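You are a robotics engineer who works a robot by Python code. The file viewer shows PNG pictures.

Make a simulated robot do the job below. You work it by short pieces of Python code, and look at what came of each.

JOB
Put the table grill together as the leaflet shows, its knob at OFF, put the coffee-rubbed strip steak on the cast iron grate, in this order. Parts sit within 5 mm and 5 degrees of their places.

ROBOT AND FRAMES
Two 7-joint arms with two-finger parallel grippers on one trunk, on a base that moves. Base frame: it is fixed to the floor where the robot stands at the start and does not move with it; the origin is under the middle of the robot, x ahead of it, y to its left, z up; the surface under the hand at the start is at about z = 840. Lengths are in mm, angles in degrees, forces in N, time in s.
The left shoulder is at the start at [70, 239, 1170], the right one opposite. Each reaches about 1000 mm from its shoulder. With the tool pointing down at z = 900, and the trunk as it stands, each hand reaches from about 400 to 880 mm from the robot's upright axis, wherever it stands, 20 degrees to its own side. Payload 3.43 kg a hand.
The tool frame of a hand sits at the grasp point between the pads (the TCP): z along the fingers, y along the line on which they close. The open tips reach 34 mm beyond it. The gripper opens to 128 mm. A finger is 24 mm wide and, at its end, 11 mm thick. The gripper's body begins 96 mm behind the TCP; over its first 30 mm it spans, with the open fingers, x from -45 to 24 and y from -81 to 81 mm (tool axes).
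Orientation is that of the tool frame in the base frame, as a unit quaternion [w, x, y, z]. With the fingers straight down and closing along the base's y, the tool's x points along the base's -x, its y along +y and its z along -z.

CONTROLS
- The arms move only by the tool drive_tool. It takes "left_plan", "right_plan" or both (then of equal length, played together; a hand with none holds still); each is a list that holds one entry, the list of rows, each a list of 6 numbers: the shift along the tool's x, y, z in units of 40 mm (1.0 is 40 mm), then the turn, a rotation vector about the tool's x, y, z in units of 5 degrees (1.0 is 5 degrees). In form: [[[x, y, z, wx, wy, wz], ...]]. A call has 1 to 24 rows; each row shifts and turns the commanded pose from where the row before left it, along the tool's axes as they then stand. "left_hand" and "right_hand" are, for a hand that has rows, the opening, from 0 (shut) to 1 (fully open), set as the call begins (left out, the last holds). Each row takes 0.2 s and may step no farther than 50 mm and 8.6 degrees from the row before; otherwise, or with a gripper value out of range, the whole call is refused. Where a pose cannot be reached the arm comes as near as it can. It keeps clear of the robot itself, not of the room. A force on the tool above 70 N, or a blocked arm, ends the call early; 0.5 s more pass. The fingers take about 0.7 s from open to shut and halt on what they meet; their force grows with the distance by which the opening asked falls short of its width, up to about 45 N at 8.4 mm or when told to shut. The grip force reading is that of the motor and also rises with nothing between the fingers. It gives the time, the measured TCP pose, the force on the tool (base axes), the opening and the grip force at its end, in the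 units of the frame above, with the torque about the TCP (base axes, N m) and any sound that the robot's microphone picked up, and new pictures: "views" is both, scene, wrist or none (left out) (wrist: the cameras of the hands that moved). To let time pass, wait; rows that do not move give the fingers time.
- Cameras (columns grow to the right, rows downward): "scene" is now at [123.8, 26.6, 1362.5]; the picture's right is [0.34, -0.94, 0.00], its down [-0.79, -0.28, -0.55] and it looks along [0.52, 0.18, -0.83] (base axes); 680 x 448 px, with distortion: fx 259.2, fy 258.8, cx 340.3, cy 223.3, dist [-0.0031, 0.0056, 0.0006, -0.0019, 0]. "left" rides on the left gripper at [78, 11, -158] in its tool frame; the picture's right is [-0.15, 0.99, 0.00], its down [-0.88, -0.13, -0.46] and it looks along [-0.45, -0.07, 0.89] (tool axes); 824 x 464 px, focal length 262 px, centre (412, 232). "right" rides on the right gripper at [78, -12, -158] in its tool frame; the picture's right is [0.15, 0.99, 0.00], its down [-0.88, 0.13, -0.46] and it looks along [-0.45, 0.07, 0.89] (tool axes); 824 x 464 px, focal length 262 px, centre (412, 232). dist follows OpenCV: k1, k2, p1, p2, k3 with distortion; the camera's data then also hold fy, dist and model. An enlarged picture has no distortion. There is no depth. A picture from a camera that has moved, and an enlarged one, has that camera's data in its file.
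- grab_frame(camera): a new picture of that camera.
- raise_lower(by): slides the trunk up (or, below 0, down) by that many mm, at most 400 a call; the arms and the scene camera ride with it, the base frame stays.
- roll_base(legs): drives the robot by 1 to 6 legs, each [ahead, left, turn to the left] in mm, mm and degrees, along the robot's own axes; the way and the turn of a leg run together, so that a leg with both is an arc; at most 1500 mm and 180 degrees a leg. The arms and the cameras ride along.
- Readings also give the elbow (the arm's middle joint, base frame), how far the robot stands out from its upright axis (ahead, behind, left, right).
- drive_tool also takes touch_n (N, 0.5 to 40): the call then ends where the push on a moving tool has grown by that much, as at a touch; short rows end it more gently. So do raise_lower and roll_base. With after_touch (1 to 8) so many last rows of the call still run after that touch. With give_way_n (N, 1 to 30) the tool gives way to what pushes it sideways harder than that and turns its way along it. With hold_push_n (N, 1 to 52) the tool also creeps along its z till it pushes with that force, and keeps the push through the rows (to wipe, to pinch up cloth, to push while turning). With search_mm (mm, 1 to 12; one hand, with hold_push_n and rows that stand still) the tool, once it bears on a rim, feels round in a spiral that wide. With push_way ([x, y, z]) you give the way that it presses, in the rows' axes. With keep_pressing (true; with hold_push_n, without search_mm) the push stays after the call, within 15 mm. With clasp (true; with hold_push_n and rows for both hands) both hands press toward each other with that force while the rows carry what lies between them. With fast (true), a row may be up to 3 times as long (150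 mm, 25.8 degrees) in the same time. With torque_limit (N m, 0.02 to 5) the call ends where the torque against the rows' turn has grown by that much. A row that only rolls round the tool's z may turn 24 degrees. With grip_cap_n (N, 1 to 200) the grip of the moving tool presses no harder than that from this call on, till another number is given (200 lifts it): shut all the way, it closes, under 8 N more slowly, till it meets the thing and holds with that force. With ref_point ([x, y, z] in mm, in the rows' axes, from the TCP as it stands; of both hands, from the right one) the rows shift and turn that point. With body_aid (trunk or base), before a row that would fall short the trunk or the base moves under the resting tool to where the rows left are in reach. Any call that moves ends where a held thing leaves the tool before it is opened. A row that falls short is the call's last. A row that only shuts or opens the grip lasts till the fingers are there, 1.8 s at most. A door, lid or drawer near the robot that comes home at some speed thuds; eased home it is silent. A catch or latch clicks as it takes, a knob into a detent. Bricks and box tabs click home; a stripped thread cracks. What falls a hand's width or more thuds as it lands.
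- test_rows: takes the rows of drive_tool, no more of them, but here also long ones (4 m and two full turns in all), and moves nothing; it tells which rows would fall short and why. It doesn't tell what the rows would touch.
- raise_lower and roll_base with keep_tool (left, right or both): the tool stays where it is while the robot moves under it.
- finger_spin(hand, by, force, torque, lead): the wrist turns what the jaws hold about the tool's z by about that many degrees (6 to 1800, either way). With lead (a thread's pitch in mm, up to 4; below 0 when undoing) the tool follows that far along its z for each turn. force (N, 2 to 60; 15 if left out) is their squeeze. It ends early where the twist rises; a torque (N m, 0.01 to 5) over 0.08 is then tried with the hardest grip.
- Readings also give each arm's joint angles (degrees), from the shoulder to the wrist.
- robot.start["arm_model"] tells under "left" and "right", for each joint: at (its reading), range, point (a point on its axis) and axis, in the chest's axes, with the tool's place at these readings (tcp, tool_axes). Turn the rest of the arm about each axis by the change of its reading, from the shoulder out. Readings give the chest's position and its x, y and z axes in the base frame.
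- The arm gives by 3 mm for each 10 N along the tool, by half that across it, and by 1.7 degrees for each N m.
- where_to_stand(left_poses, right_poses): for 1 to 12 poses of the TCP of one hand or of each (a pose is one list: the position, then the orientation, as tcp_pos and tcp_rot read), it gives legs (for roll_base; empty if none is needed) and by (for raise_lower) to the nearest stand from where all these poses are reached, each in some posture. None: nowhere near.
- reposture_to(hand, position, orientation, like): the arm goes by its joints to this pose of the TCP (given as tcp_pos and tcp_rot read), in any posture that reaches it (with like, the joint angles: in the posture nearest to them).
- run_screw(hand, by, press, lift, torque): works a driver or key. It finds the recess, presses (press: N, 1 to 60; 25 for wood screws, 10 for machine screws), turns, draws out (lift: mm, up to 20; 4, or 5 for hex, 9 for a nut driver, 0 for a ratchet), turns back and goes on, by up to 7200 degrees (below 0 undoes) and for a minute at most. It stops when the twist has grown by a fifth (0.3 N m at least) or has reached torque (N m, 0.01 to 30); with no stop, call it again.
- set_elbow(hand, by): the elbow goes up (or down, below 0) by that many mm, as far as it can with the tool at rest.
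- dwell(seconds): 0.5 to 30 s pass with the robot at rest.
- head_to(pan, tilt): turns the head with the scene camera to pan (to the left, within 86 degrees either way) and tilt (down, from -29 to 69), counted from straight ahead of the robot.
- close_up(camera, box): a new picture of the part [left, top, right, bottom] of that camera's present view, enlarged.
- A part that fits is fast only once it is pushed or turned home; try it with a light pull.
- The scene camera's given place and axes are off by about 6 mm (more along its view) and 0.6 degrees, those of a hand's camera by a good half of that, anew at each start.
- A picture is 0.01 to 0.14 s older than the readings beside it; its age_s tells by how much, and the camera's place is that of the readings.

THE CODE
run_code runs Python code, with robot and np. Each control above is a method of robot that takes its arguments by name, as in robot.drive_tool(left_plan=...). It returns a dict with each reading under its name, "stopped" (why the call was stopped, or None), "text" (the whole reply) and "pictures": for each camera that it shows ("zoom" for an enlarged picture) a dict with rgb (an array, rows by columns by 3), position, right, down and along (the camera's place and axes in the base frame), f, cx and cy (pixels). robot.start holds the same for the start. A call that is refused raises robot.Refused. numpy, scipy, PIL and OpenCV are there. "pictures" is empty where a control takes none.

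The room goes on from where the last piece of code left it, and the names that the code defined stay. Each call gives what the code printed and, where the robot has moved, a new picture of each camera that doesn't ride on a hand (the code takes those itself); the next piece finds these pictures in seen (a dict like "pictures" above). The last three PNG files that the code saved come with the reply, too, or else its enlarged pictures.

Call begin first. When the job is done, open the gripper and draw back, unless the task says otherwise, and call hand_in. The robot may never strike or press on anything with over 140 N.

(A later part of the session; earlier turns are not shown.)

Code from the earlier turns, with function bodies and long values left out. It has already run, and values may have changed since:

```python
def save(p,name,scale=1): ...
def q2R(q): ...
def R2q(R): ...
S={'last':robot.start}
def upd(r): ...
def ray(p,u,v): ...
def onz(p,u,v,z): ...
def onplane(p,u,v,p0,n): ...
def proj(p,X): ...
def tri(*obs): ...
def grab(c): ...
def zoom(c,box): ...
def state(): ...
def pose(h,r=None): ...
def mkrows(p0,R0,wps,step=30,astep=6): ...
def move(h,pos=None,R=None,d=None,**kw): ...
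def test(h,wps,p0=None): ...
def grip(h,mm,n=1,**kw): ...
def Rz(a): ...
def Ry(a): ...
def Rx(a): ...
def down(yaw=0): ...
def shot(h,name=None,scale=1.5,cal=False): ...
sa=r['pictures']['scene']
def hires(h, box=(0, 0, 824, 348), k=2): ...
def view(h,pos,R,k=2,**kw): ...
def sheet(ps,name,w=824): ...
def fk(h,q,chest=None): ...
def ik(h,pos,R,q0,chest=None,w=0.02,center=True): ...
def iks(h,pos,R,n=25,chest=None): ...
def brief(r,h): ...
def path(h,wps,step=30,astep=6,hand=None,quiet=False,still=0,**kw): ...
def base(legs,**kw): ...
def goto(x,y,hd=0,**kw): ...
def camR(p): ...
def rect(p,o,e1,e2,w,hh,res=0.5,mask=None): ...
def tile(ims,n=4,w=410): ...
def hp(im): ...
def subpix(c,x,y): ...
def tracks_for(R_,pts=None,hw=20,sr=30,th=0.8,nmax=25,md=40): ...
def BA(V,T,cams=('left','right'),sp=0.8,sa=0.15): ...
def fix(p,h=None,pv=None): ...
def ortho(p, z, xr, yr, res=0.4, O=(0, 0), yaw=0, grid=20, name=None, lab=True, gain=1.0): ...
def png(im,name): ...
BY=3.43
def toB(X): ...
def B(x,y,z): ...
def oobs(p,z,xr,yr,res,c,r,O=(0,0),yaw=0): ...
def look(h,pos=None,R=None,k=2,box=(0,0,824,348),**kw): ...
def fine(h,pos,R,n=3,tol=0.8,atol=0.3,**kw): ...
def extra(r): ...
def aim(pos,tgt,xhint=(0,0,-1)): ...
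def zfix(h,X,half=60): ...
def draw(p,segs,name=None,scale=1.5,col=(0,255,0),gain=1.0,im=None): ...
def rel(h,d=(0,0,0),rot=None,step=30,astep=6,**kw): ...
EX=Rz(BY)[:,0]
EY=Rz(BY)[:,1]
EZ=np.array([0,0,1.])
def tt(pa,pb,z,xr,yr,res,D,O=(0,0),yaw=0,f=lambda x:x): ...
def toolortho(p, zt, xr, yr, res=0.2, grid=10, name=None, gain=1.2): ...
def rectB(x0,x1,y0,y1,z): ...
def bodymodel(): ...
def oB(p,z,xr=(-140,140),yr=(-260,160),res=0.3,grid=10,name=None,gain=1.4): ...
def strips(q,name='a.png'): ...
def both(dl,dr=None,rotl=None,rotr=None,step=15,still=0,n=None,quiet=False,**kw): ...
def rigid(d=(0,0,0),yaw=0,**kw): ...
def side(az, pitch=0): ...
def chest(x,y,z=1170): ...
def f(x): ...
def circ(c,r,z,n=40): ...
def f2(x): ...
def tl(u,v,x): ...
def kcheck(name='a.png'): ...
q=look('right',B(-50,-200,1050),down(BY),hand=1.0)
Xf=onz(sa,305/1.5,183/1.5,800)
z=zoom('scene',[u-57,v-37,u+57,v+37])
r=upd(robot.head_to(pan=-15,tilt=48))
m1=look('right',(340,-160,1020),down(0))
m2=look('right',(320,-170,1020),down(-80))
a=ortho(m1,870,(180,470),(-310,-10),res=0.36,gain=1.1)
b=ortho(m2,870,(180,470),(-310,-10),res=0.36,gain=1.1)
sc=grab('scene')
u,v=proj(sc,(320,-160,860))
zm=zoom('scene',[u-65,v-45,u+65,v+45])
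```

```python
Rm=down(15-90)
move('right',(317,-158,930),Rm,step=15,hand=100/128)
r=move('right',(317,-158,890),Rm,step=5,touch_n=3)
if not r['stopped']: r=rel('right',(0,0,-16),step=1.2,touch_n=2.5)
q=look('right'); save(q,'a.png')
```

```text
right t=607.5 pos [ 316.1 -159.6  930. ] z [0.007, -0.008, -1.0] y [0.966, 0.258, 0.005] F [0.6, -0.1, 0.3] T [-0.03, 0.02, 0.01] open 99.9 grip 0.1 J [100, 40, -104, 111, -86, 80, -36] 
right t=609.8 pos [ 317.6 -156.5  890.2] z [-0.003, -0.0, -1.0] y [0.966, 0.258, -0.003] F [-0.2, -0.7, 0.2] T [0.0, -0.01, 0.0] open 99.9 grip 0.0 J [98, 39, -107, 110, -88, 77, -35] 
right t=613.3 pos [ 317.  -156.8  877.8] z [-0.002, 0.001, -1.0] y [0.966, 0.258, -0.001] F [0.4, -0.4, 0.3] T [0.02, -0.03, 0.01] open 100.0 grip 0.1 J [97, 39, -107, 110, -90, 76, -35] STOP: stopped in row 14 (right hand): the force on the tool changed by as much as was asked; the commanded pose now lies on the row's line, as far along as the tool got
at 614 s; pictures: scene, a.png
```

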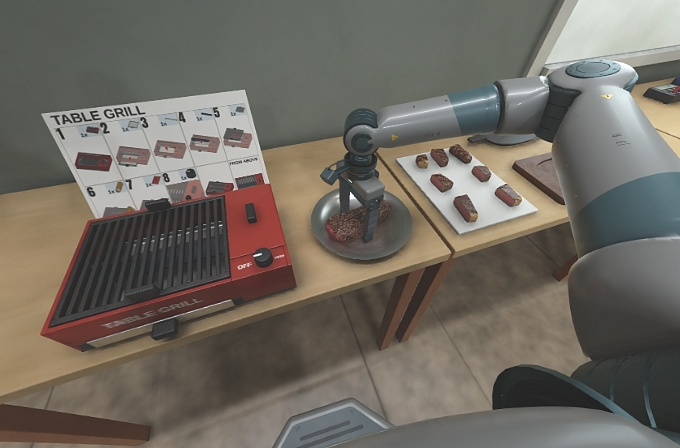

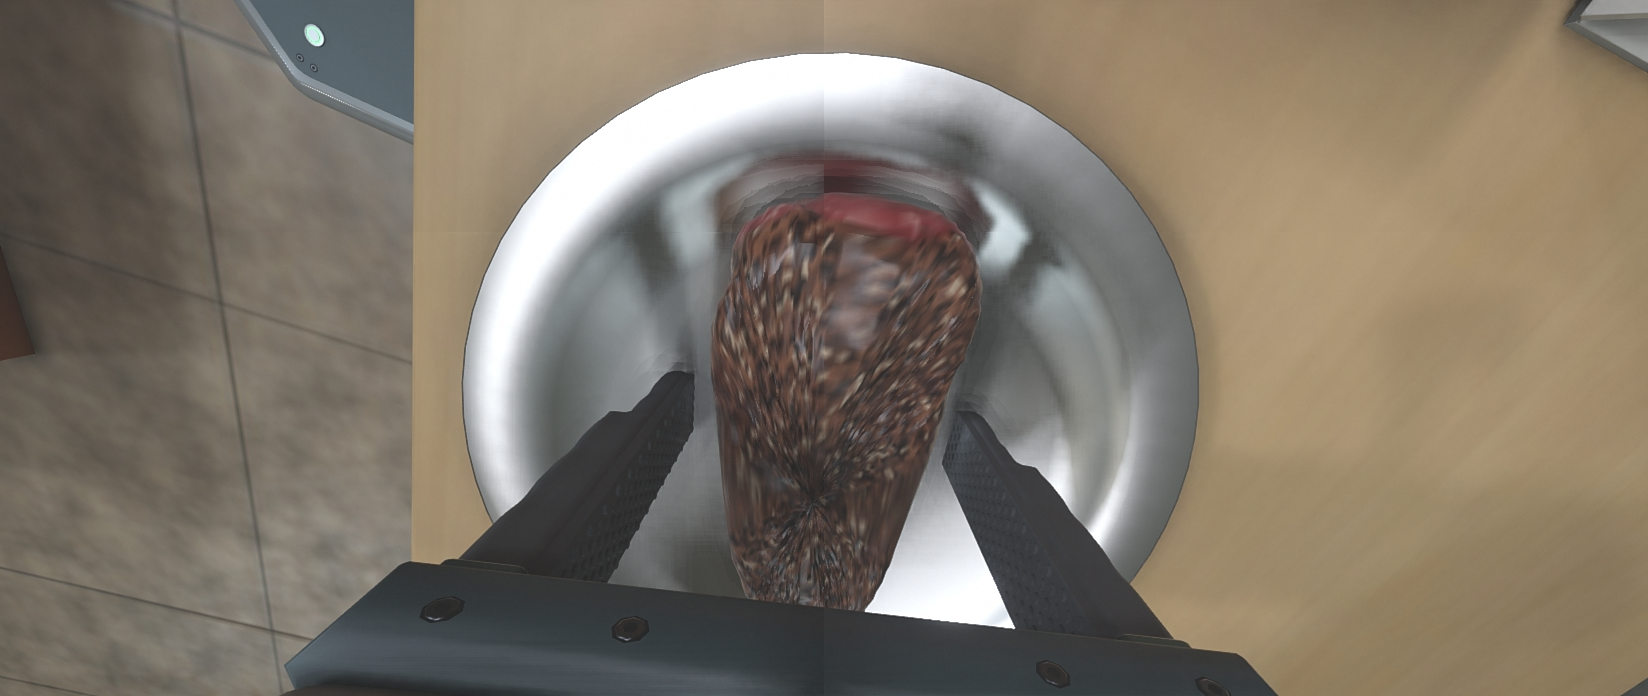

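```python
P_,R_=pose('right')
rel('right',-R_[:,0]*7+[0,0,2.0],step=4)
grip('right',0,n=4,grip_cap_n=18); state(); MG0=pose('right'); brief(S['last'],'right')
rel('right',(0,0,20),step=3,still=4)
q=look('right'); save(q,'a.png'); zm=zoom('scene',[u-65,v-50,u+65,v+40]); save(zm,'b.png',2)
```

```text
right t=614.7 pos [ 319.  -162.8  879.1] z [-0.002, 0.001, -1.0] y [0.966, 0.258, -0.001] F [-0.3, 0.9, 0.0] T [0.01, -0.01, 0.01] open 99.9 grip 0.1 J [97, 40, -107, 110, -89, 76, -36] 
right t=618.2 pos [ 318.9 -165.3  879.9] z [-0.004, -0.002, -1.0] y [0.967, 0.255, -0.004] F [-0.8, 0.3, 1.9] T [0.02, 0.02, -0.01] open 57.7 grip 12.4 J [97, 40, -107, 110, -89, 76, -36] 
right t=618.7 pos [ 318.6 -165.6  880.3] z [-0.002, 0.004, -1.0] y [0.967, 0.255, -0.001] F [0.2, 0.2, 1.6] T [0.02, 0.05, 0.0] open 56.5 grip 11.9 J [97, 40, -107, 110, -89, 76, -36] 
right t=621.0 pos [ 320.  -163.2  901.3] z [-0.008, -0.001, -1.0] y [0.967, 0.255, -0.008] F [-0.1, 0.3, -3.9] T [-0.02, 0.01, 0.01] open 52.1 grip 14.8 J [98, 40, -106, 110, -87, 78, -37]
at 622 s; pictures: scene, a.png, b.png
```

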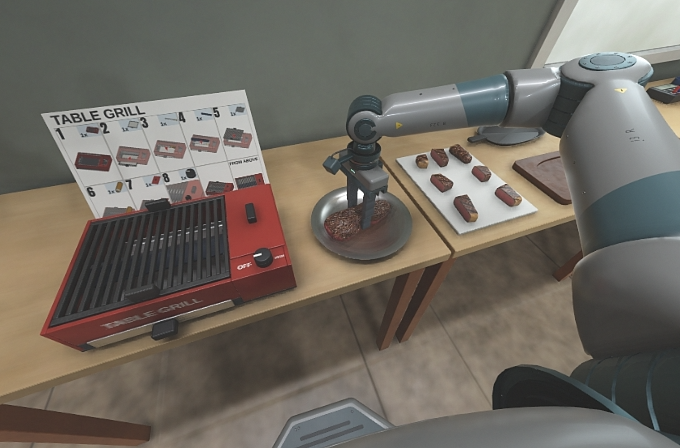

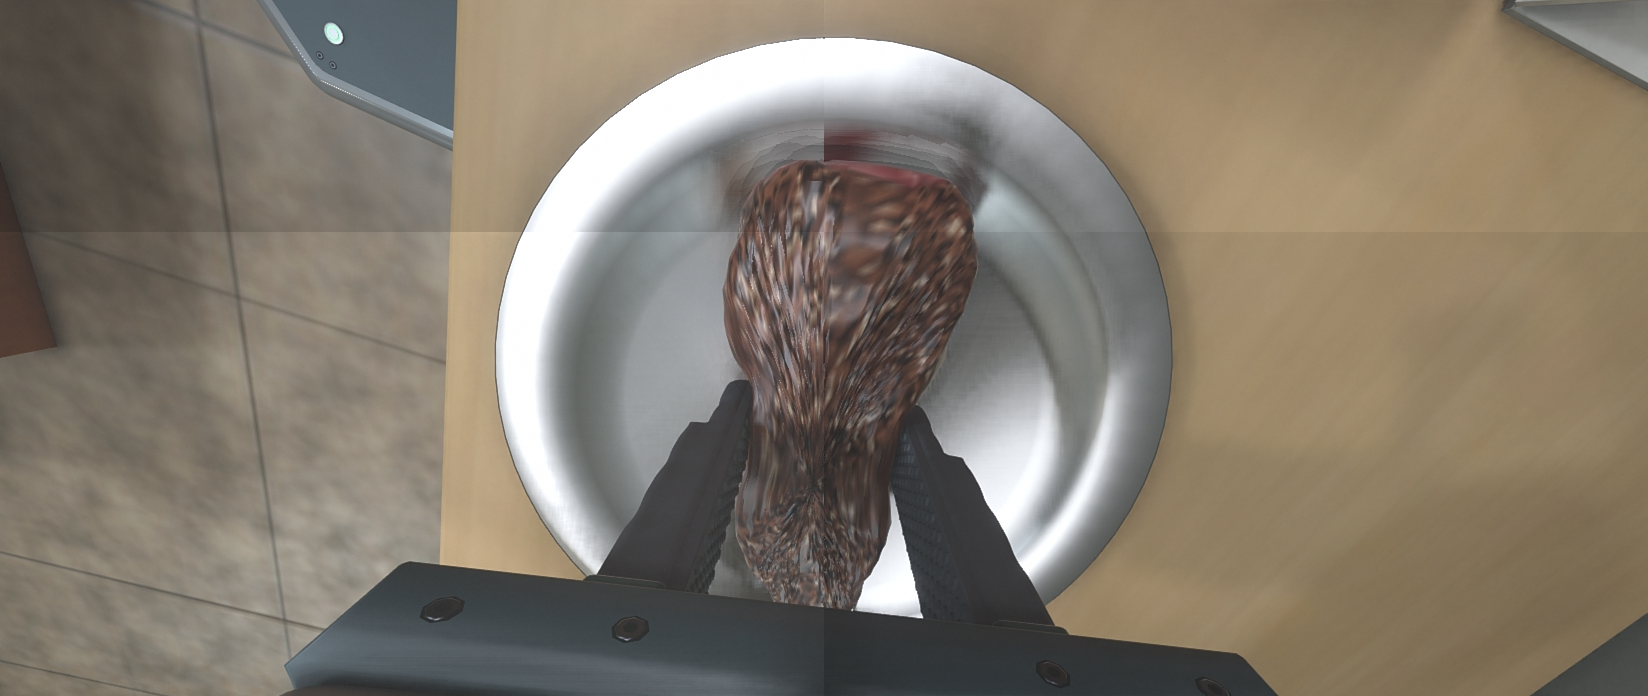

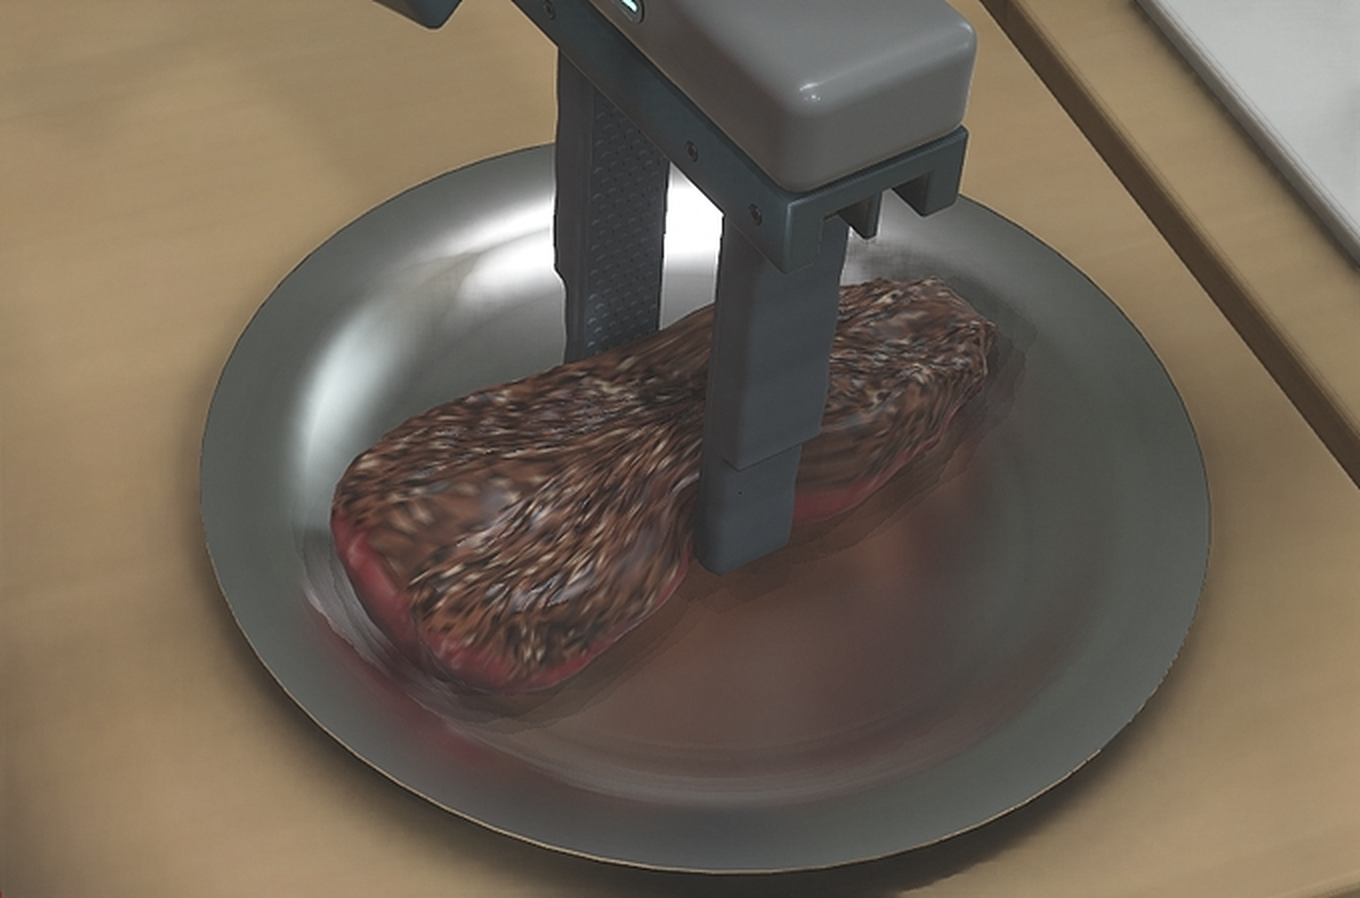

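```python
rel('right',(0,0,30),step=4,still=3)
state(); brief(S['last'],'right')
zm=zoom('scene',[u-65,v-55,u+65,v+35]); save(zm,'b.png',2)
upd(robot.dwell(seconds=1.0)); brief(S['last'],'right')
q=shot('right','a.png')
```

```text
right t=623.8 pos [ 318.8 -162.8  929.3] z [-0.008, -0.001, -1.0] y [0.967, 0.255, -0.008] F [0.3, -0.4, -3.1] T [0.03, -0.02, 0.04] open 52.1 grip 14.1 J [101, 40, -104, 110, -85, 80, -37] 
right t=624.3 pos [ 318.8 -162.9  929.3] z [-0.008, -0.001, -1.0] y [0.967, 0.255, -0.008] F [0.3, 0.6, -3.4] T [-0.03, 0.01, 0.0] open 52.2 grip 14.4 J [101, 40, -104, 110, -85, 80, -37] 
right t=625.3 pos [ 318.8 -162.9  929.2] z [-0.008, -0.001, -1.0] y [0.967, 0.255, -0.008] F [0.2, 0.0, -3.4] T [0.0, -0.01, -0.02] open 52.2 grip 13.7 J [101, 40, -104, 110, -85, 80, -37]
at 625 s; pictures: scene, b.png, a.png
```

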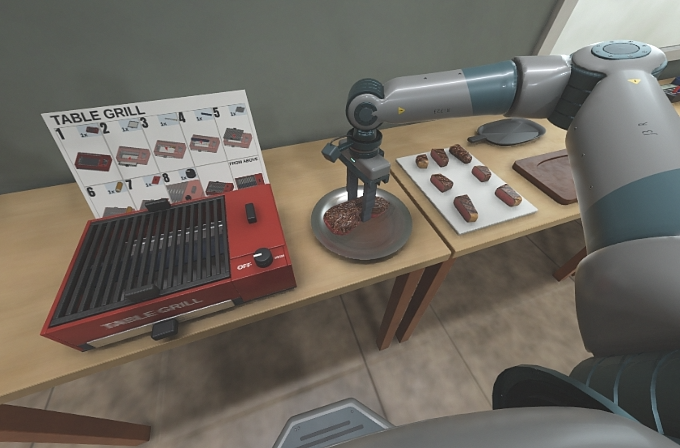

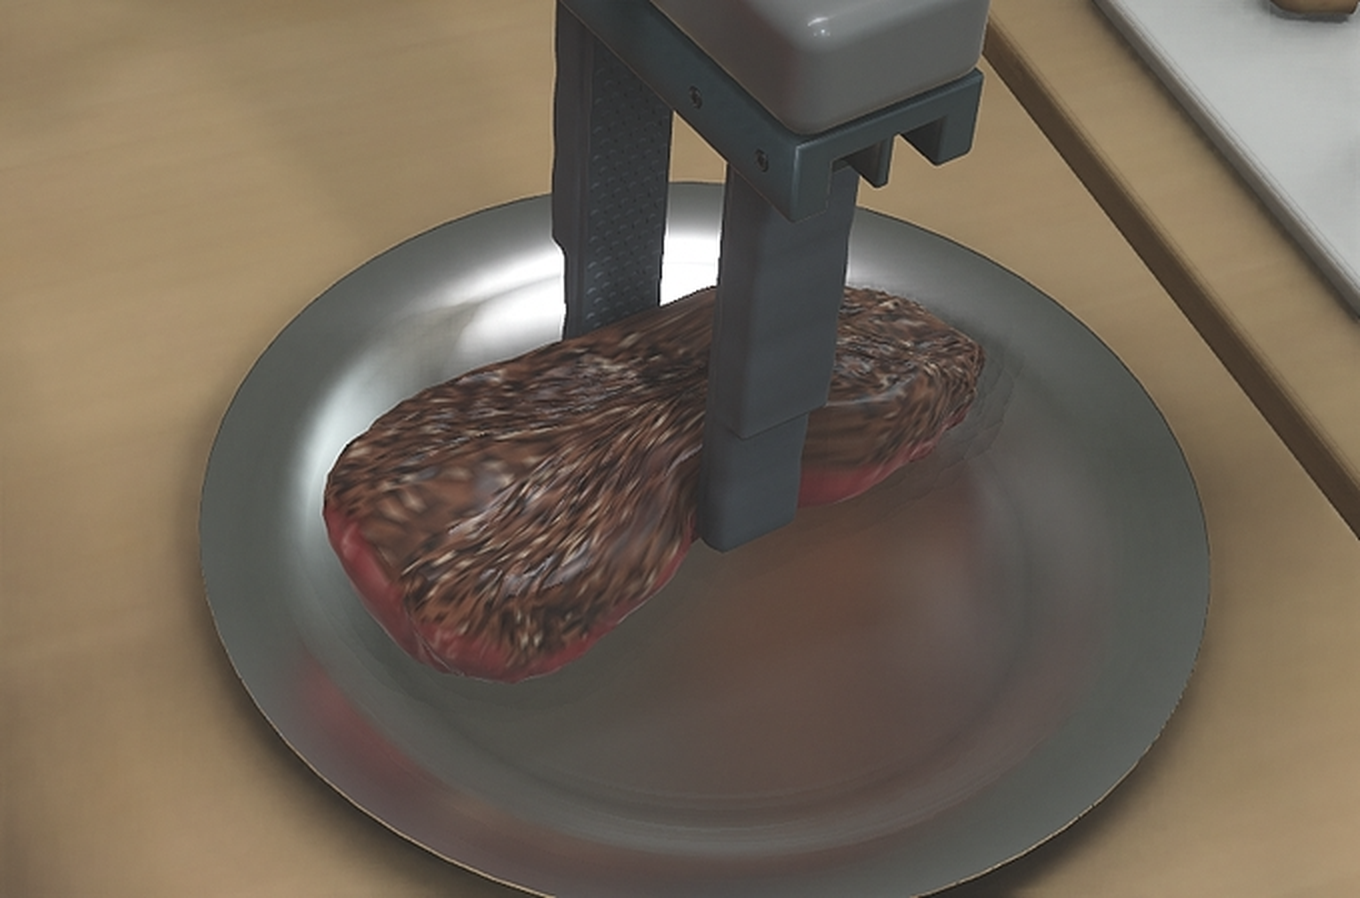

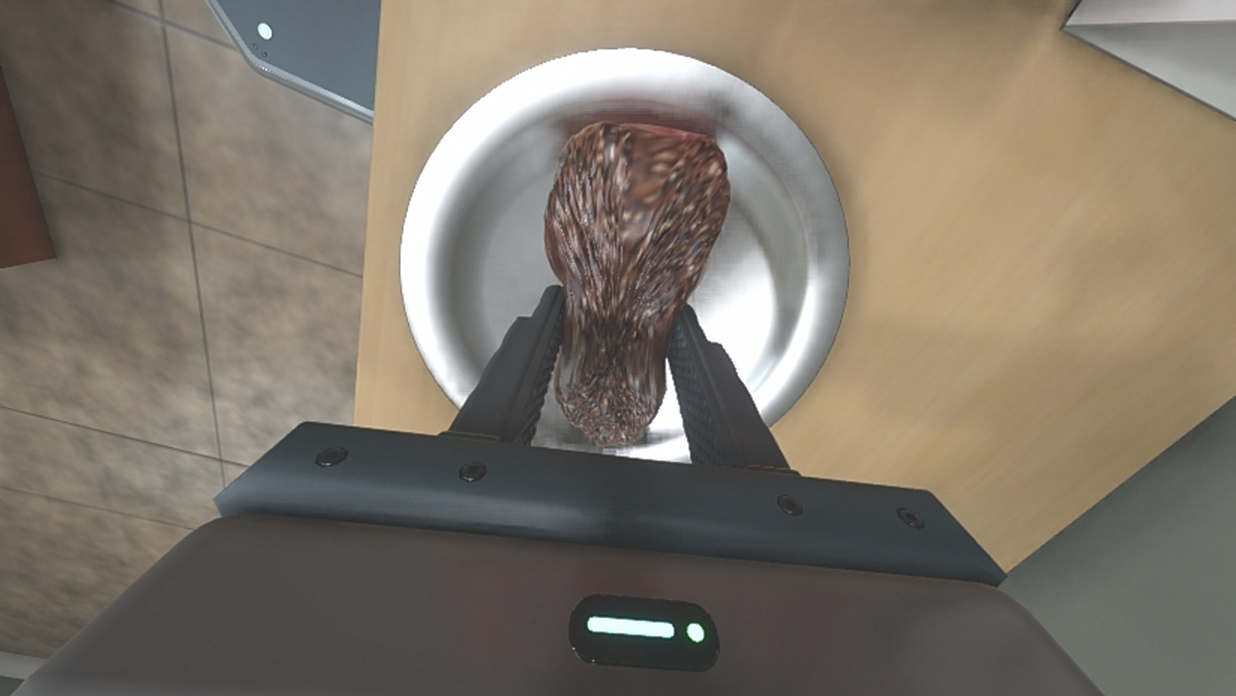

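```python
move('right',(318,-160,1085),down(8-90),step=12)
goto(-250,290,hd=S['last']['robot x, y, heading'][2])
brief(S['last'],'right')
move('right',B(0,0,1075),down(BY-90),step=14)
r=upd(robot.head_to(pan=0,tilt=42))
zm=zoom('scene',[255,170,425,300]); save(zm,'b.png',2)
q=shot('right','a.png')
```

```text
right t=628.5 pos [ 318.  -161.5 1084.4] z [-0.0, 0.003, -1.0] y [0.989, 0.147, 0.0] F [0.1, -0.3, -3.7] T [0.01, -0.01, 0.02] open 51.3 grip 15.0 J [114, 39, -98, 106, -71, 91, -34] 
base [-251.0, 291.0, -1.0] chest [-244.7, 297.8, 1163.2] None []
right t=630.8 pos [ 312.8   95.8 1084.3] z [0.0, 0.0, -1.0] y [0.99, 0.14, 0.0] F [-0.1, -0.2, -3.4] T [0.0, 0.05, 0.02] open 51.3 grip 15.1 J [114, 39, -98, 106, -71, 92, -34] 
right t=634.2 pos [ 293.6  281.7 1073.4] z [-0.0, 0.003, -1.0] y [0.998, 0.064, 0.0] F [0.4, 0.3, -3.7] T [0.0, -0.01, 0.01] open 51.3 grip 14.5 J [112, 17, -97, 101, -70, 86, -13]
at 635 s; pictures: scene, b.png, a.png
```

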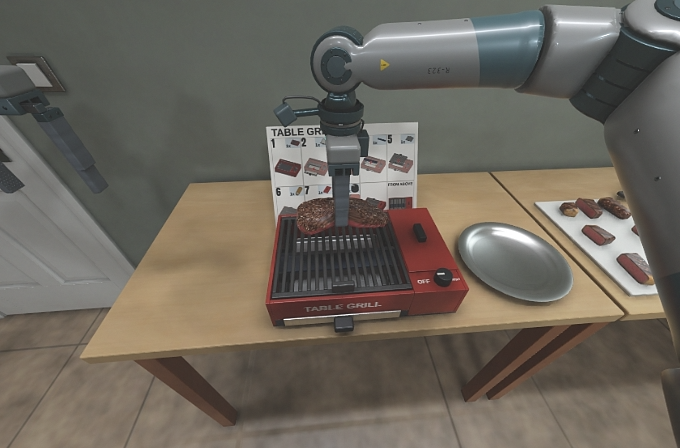

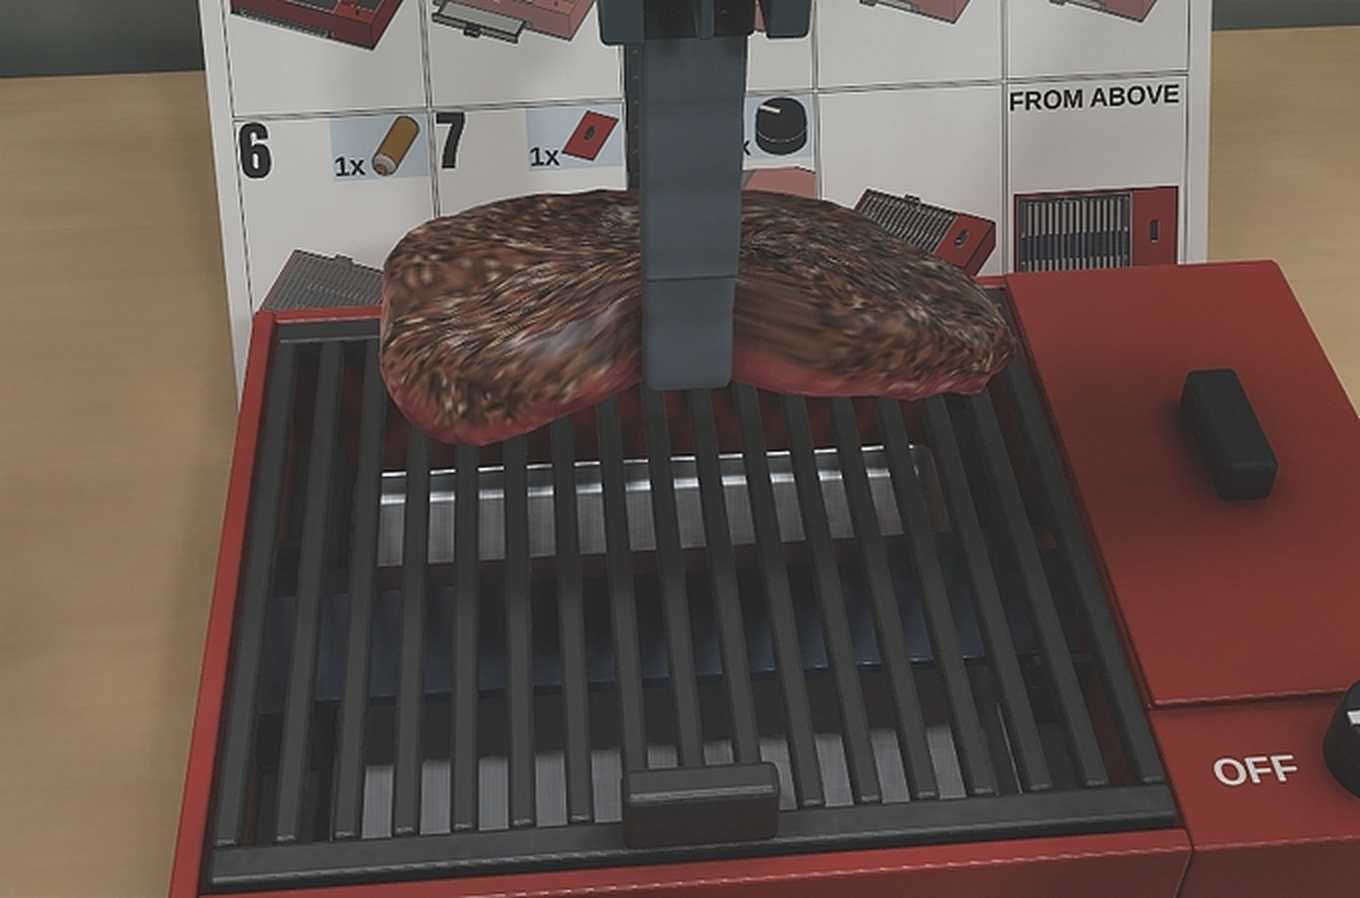

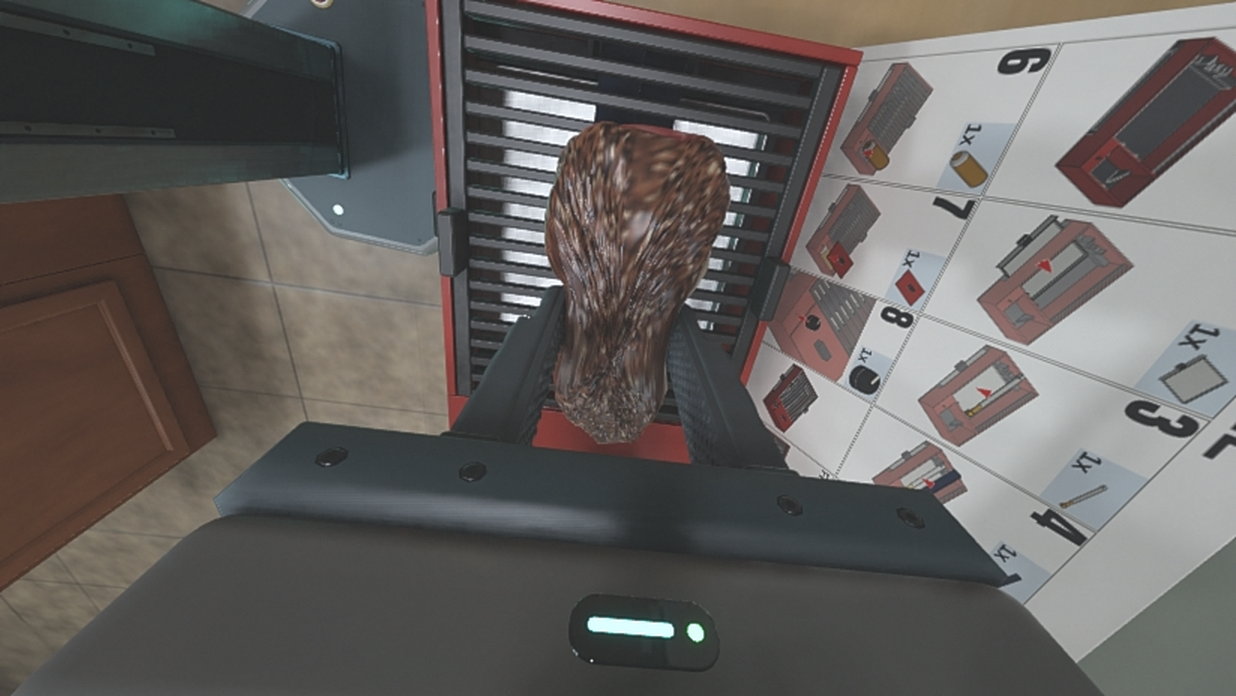

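```python
rel('right',EY*3-EZ*45,step=8)
p,_=pose('right')
r=rel('right',-EZ*(p[2]-979.5),step=2.5,touch_n=9,still=2)
zm=zoom('scene',[255,190,425,320]); save(zm,'b.png',2)
```

```text
right t=637.2 pos [ 290.6  285.1 1029.1] z [-0.0, 0.003, -1.0] y [0.998, 0.064, 0.0] F [-0.3, 0.1, -3.8] T [-0.06, 0.02, 0.02] open 51.3 grip 14.9 J [109, 17, -99, 103, -73, 82, -11] 
right t=641.7 pos [290.9 284.7 980.9] z [-0.0, 0.003, -1.0] y [0.998, 0.064, 0.0] F [0.2, 0.8, 1.1] T [0.01, 0.01, 0.02] open 51.7 grip 15.8 J [105, 16, -102, 104, -78, 79, -9]
at 642 s; pictures: scene, b.png
```

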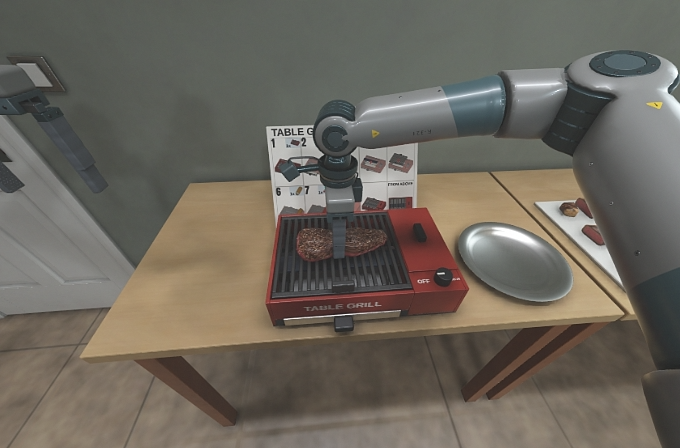

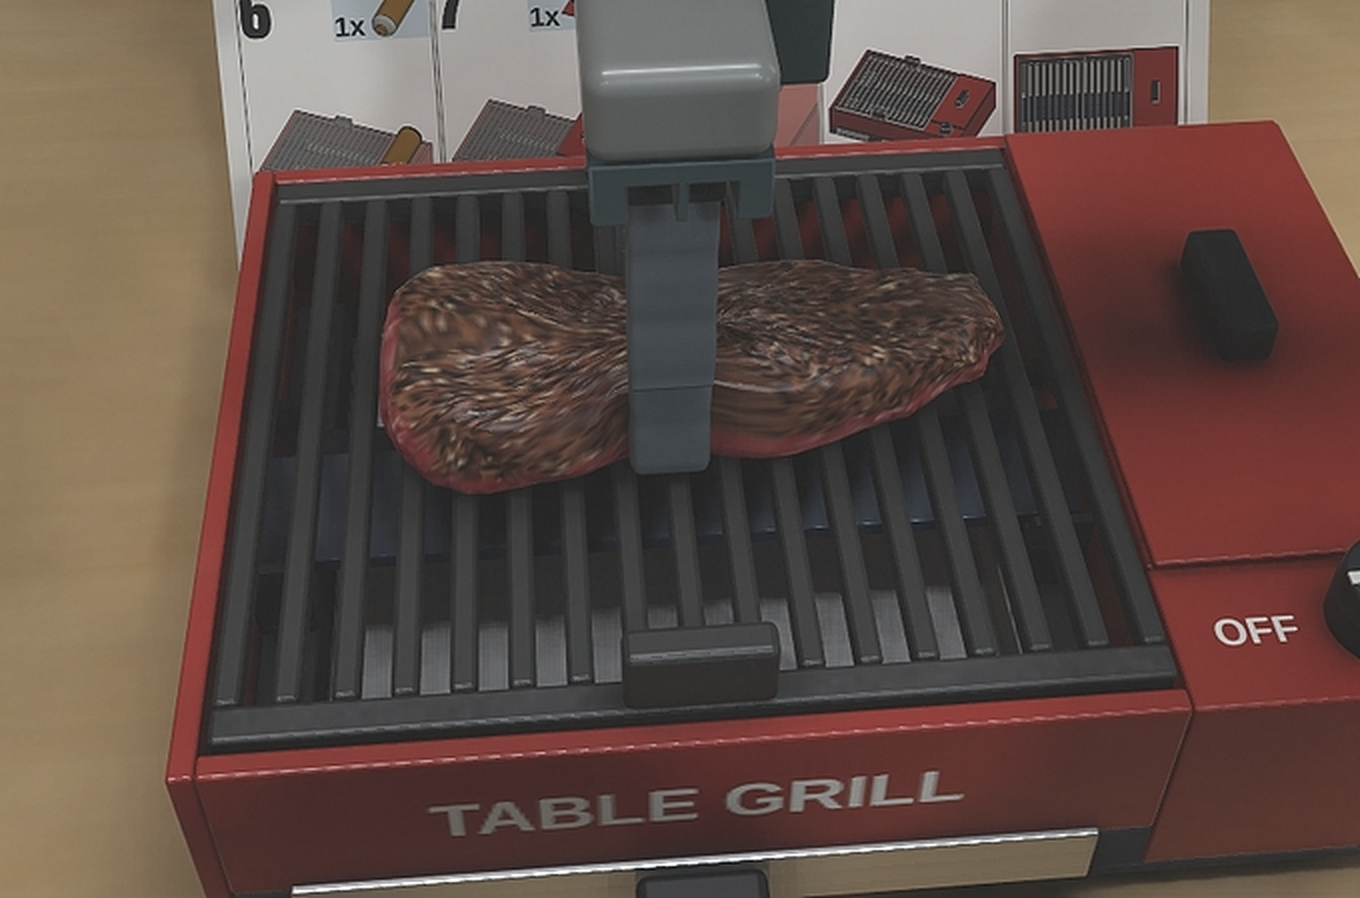

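```python
grip('right',66,n=2); grip('right',82,n=2); grip('right',104,n=2)
rel('right',EZ*90,step=12,grip_cap_n=200)
q=look('right',B(10,-50,1140),down(BY),hand=1.0); oB(q,941,(-175,150),(-270,170),0.31,grid=20,name='a.png',gain=1.3)
move('right',(250,-60,1170),down(0))
upd(robot.dwell(seconds=3))
r=upd(robot.head_to(pan=-3,tilt=42)); sF=r['pictures']['scene']
zm=zoom('scene',[235,185,475,345]); save(zm,'b.png',2)
```

```text
right t=644.2 pos [291.4 284.5 981.1] z [-0.004, -0.002, -1.0] y [0.998, 0.065, -0.004] F [-0.2, 0.0, 1.0] T [0.01, -0.01, 0.0] open 66.7 grip 3.5 J [105, 16, -102, 104, -77, 80, -10] 
right t=645.0 pos [290.9 284.5 981.3] z [-0.006, -0.003, -1.0] y [0.998, 0.065, -0.006] F [-0.3, -0.9, -0.3] T [0.01, -0.02, -0.02] open 82.0 grip 0.1 J [105, 16, -102, 104, -77, 80, -10] 
right t=645.8 pos [291.  284.5 981.4] z [0.0, 0.0, -1.0] y [0.998, 0.065, 0.0] F [0.3, -0.6, 0.1] T [-0.01, 0.02, -0.01] open 103.7 grip 0.1 J [105, 16, -102, 104, -78, 79, -10] 
right t=648.1 pos [ 290.4  284.6 1069.1] z [0.0, 0.0, -1.0] y [0.998, 0.065, 0.0] F [0.3, -1.1, 0.0] T [0.04, 0.03, 0.0] open 103.7 grip 0.0 J [111, 17, -96, 101, -70, 86, -12] 
right t=651.8 pos [ 306.3  236.8 1140.8] z [-0.0, 0.002, -1.0] y [-0.058, 0.998, 0.002] F [-0.5, -0.3, -0.1] T [0.01, 0.01, -0.01] open 127.8 grip 0.0 J [108, 22, -83, 98, -71, 101, -106] 
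right t=655.6 pos [ 246.5  -62.6 1169.6] z [0.0, 0.0, -1.0] y [-0.004, 1.0, 0.0] F [-0.1, -0.7, -0.4] T [-0.03, 0.05, 0.02] open 127.8 grip 0.0 J [120, 59, -91, 109, -67, 107, -127]
at 660 s; pictures: scene, a.png, b.png
```

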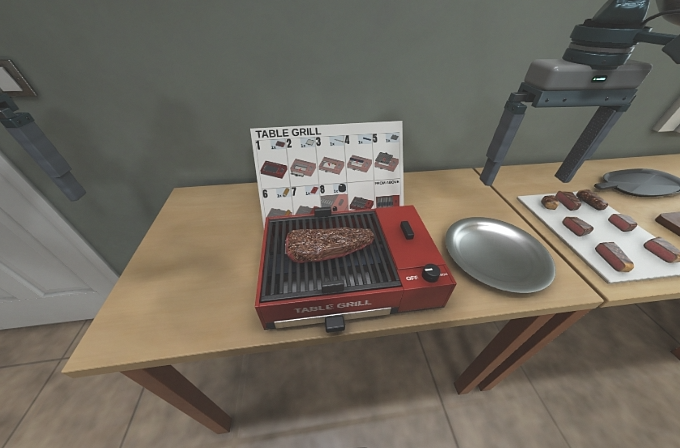

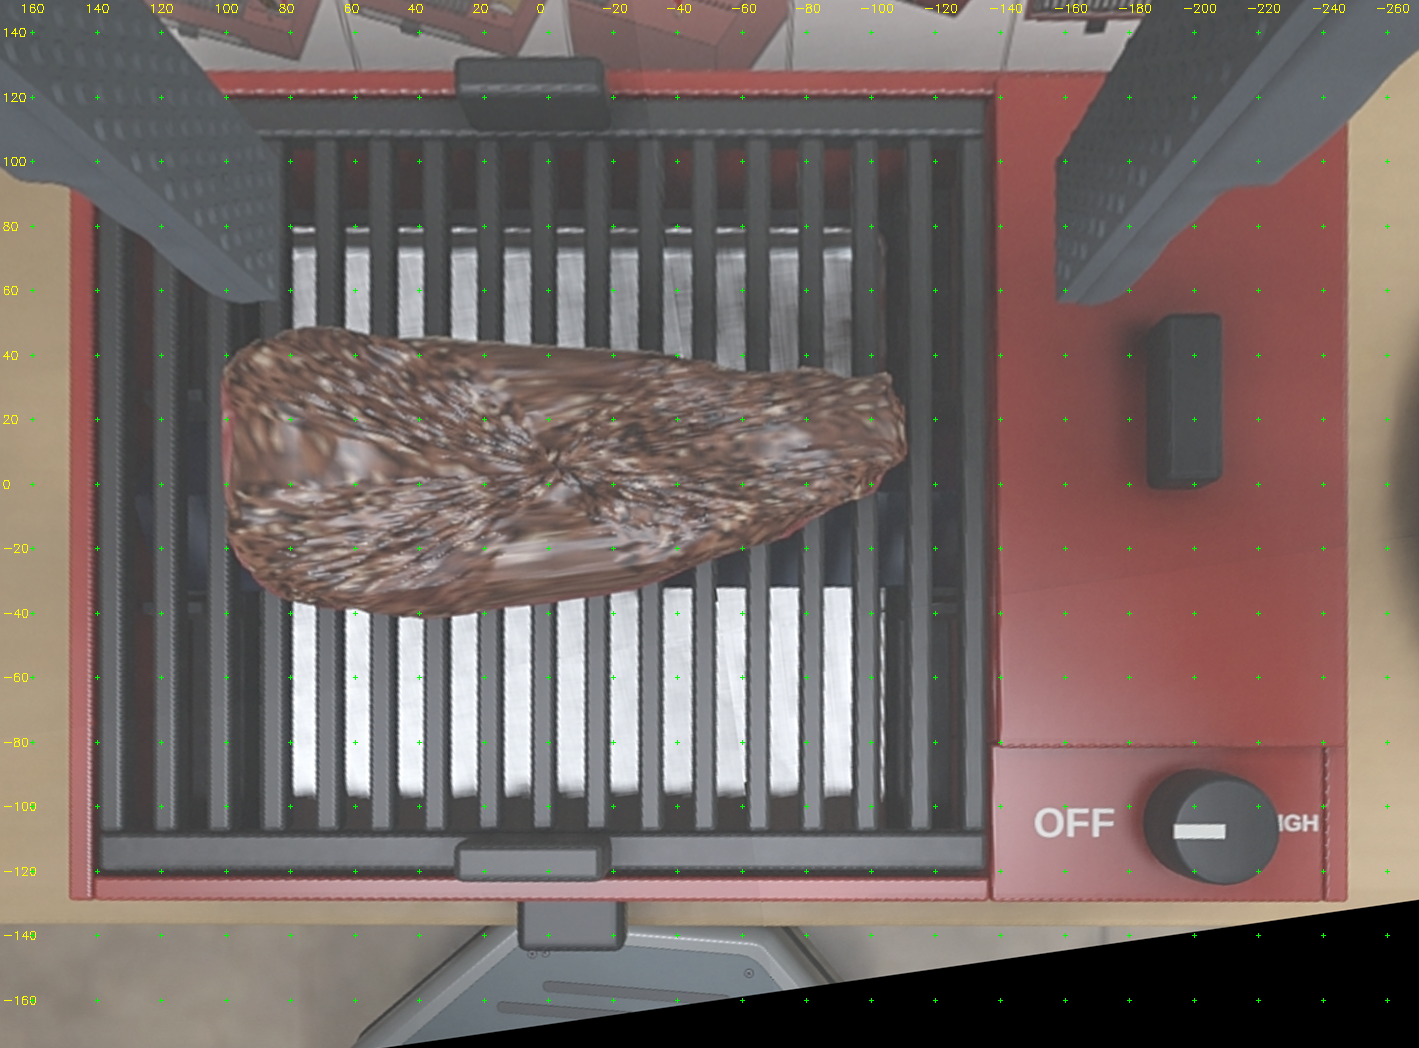

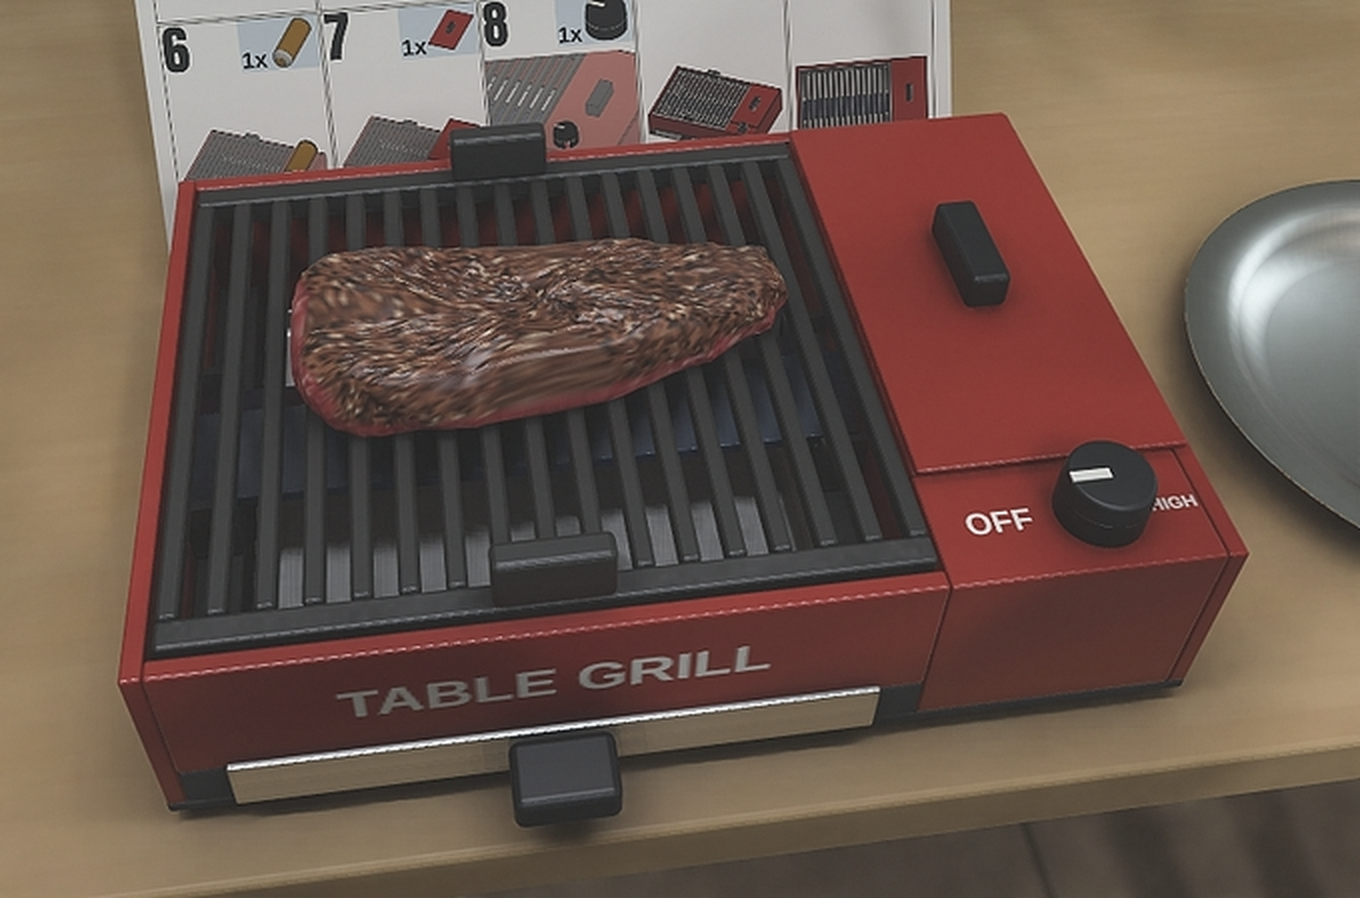

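```python
base([[-200,0,0]])
upd(robot.dwell(seconds=2)); brief(S['last'],'left'); brief(S['last'],'right')
r=upd(robot.head_to(pan=-3,tilt=38))
zm=zoom('scene',[200,110,540,320]); save(zm,'a.png',2)
```

```text
base [-459.6, 300.4, -1.1] chest [-454.6, 300.7, 1169.9] None []
left t=663.7 pos [  58.4  759.  1159. ] z [0.0, 0.0, -1.0] y [0.018, 1.0, 0.0] F [-0.3, 0.5, -0.2] T [0.03, -0.04, -0.01] open 128.2 grip 0.2 J [139, 66, -118, 102, -69, 103, -147] 
right t=663.7 pos [  40.2  -57.7 1168.8] z [0.0, 0.0, -1.0] y [-0.004, 1.0, 0.0] F [0.0, -0.3, 0.1] T [-0.05, 0.0, 0.01] open 127.8 grip 0.1 J [120, 59, -91, 109, -67, 107, -127]
at 665 s; pictures: scene, a.png
```

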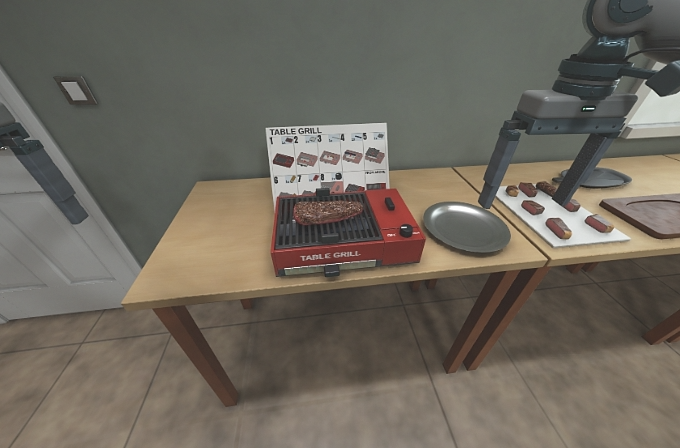

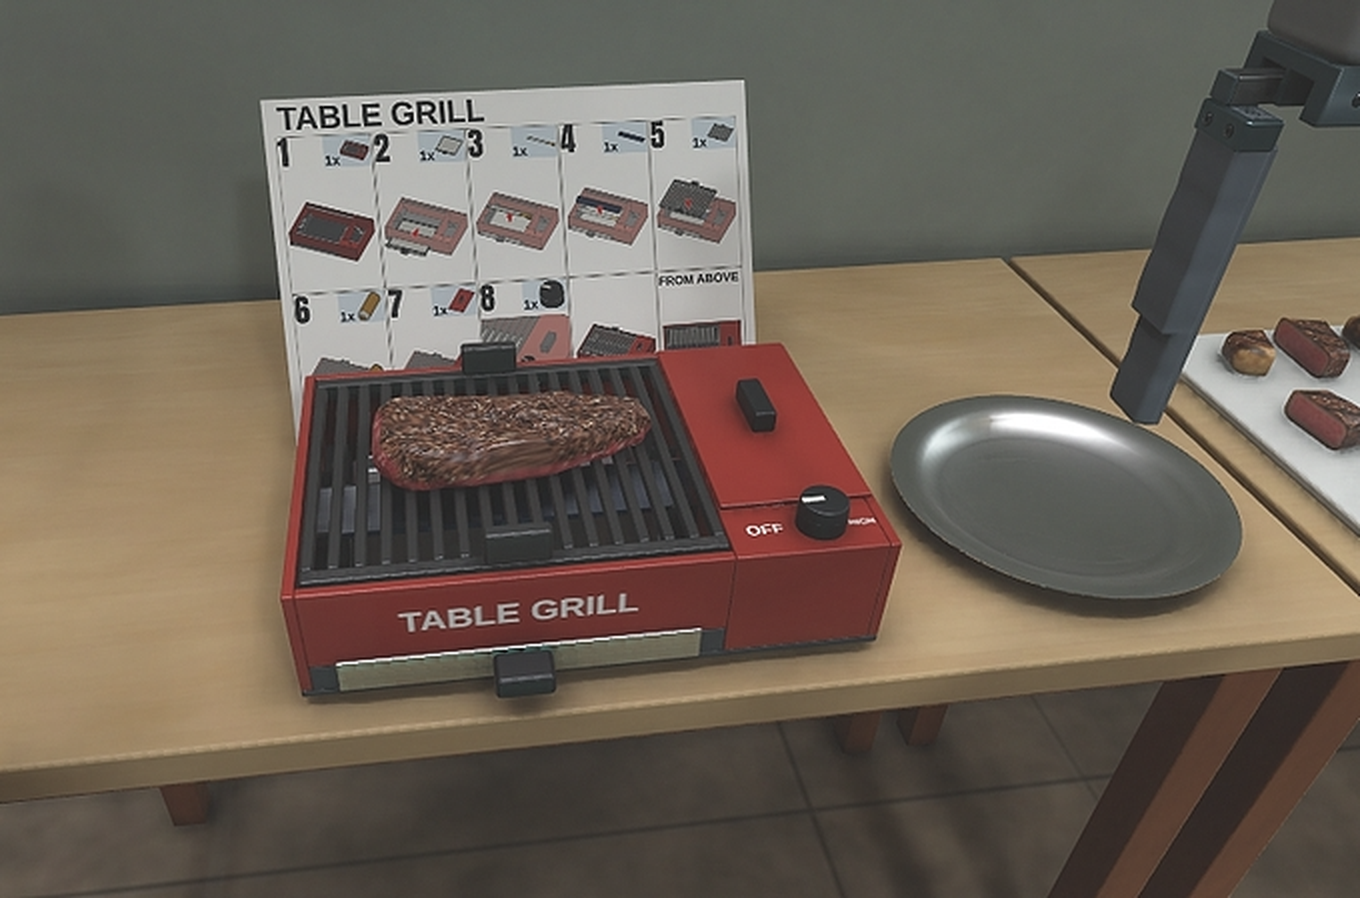

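Request:
hand_in()

```text
Handed in.
```

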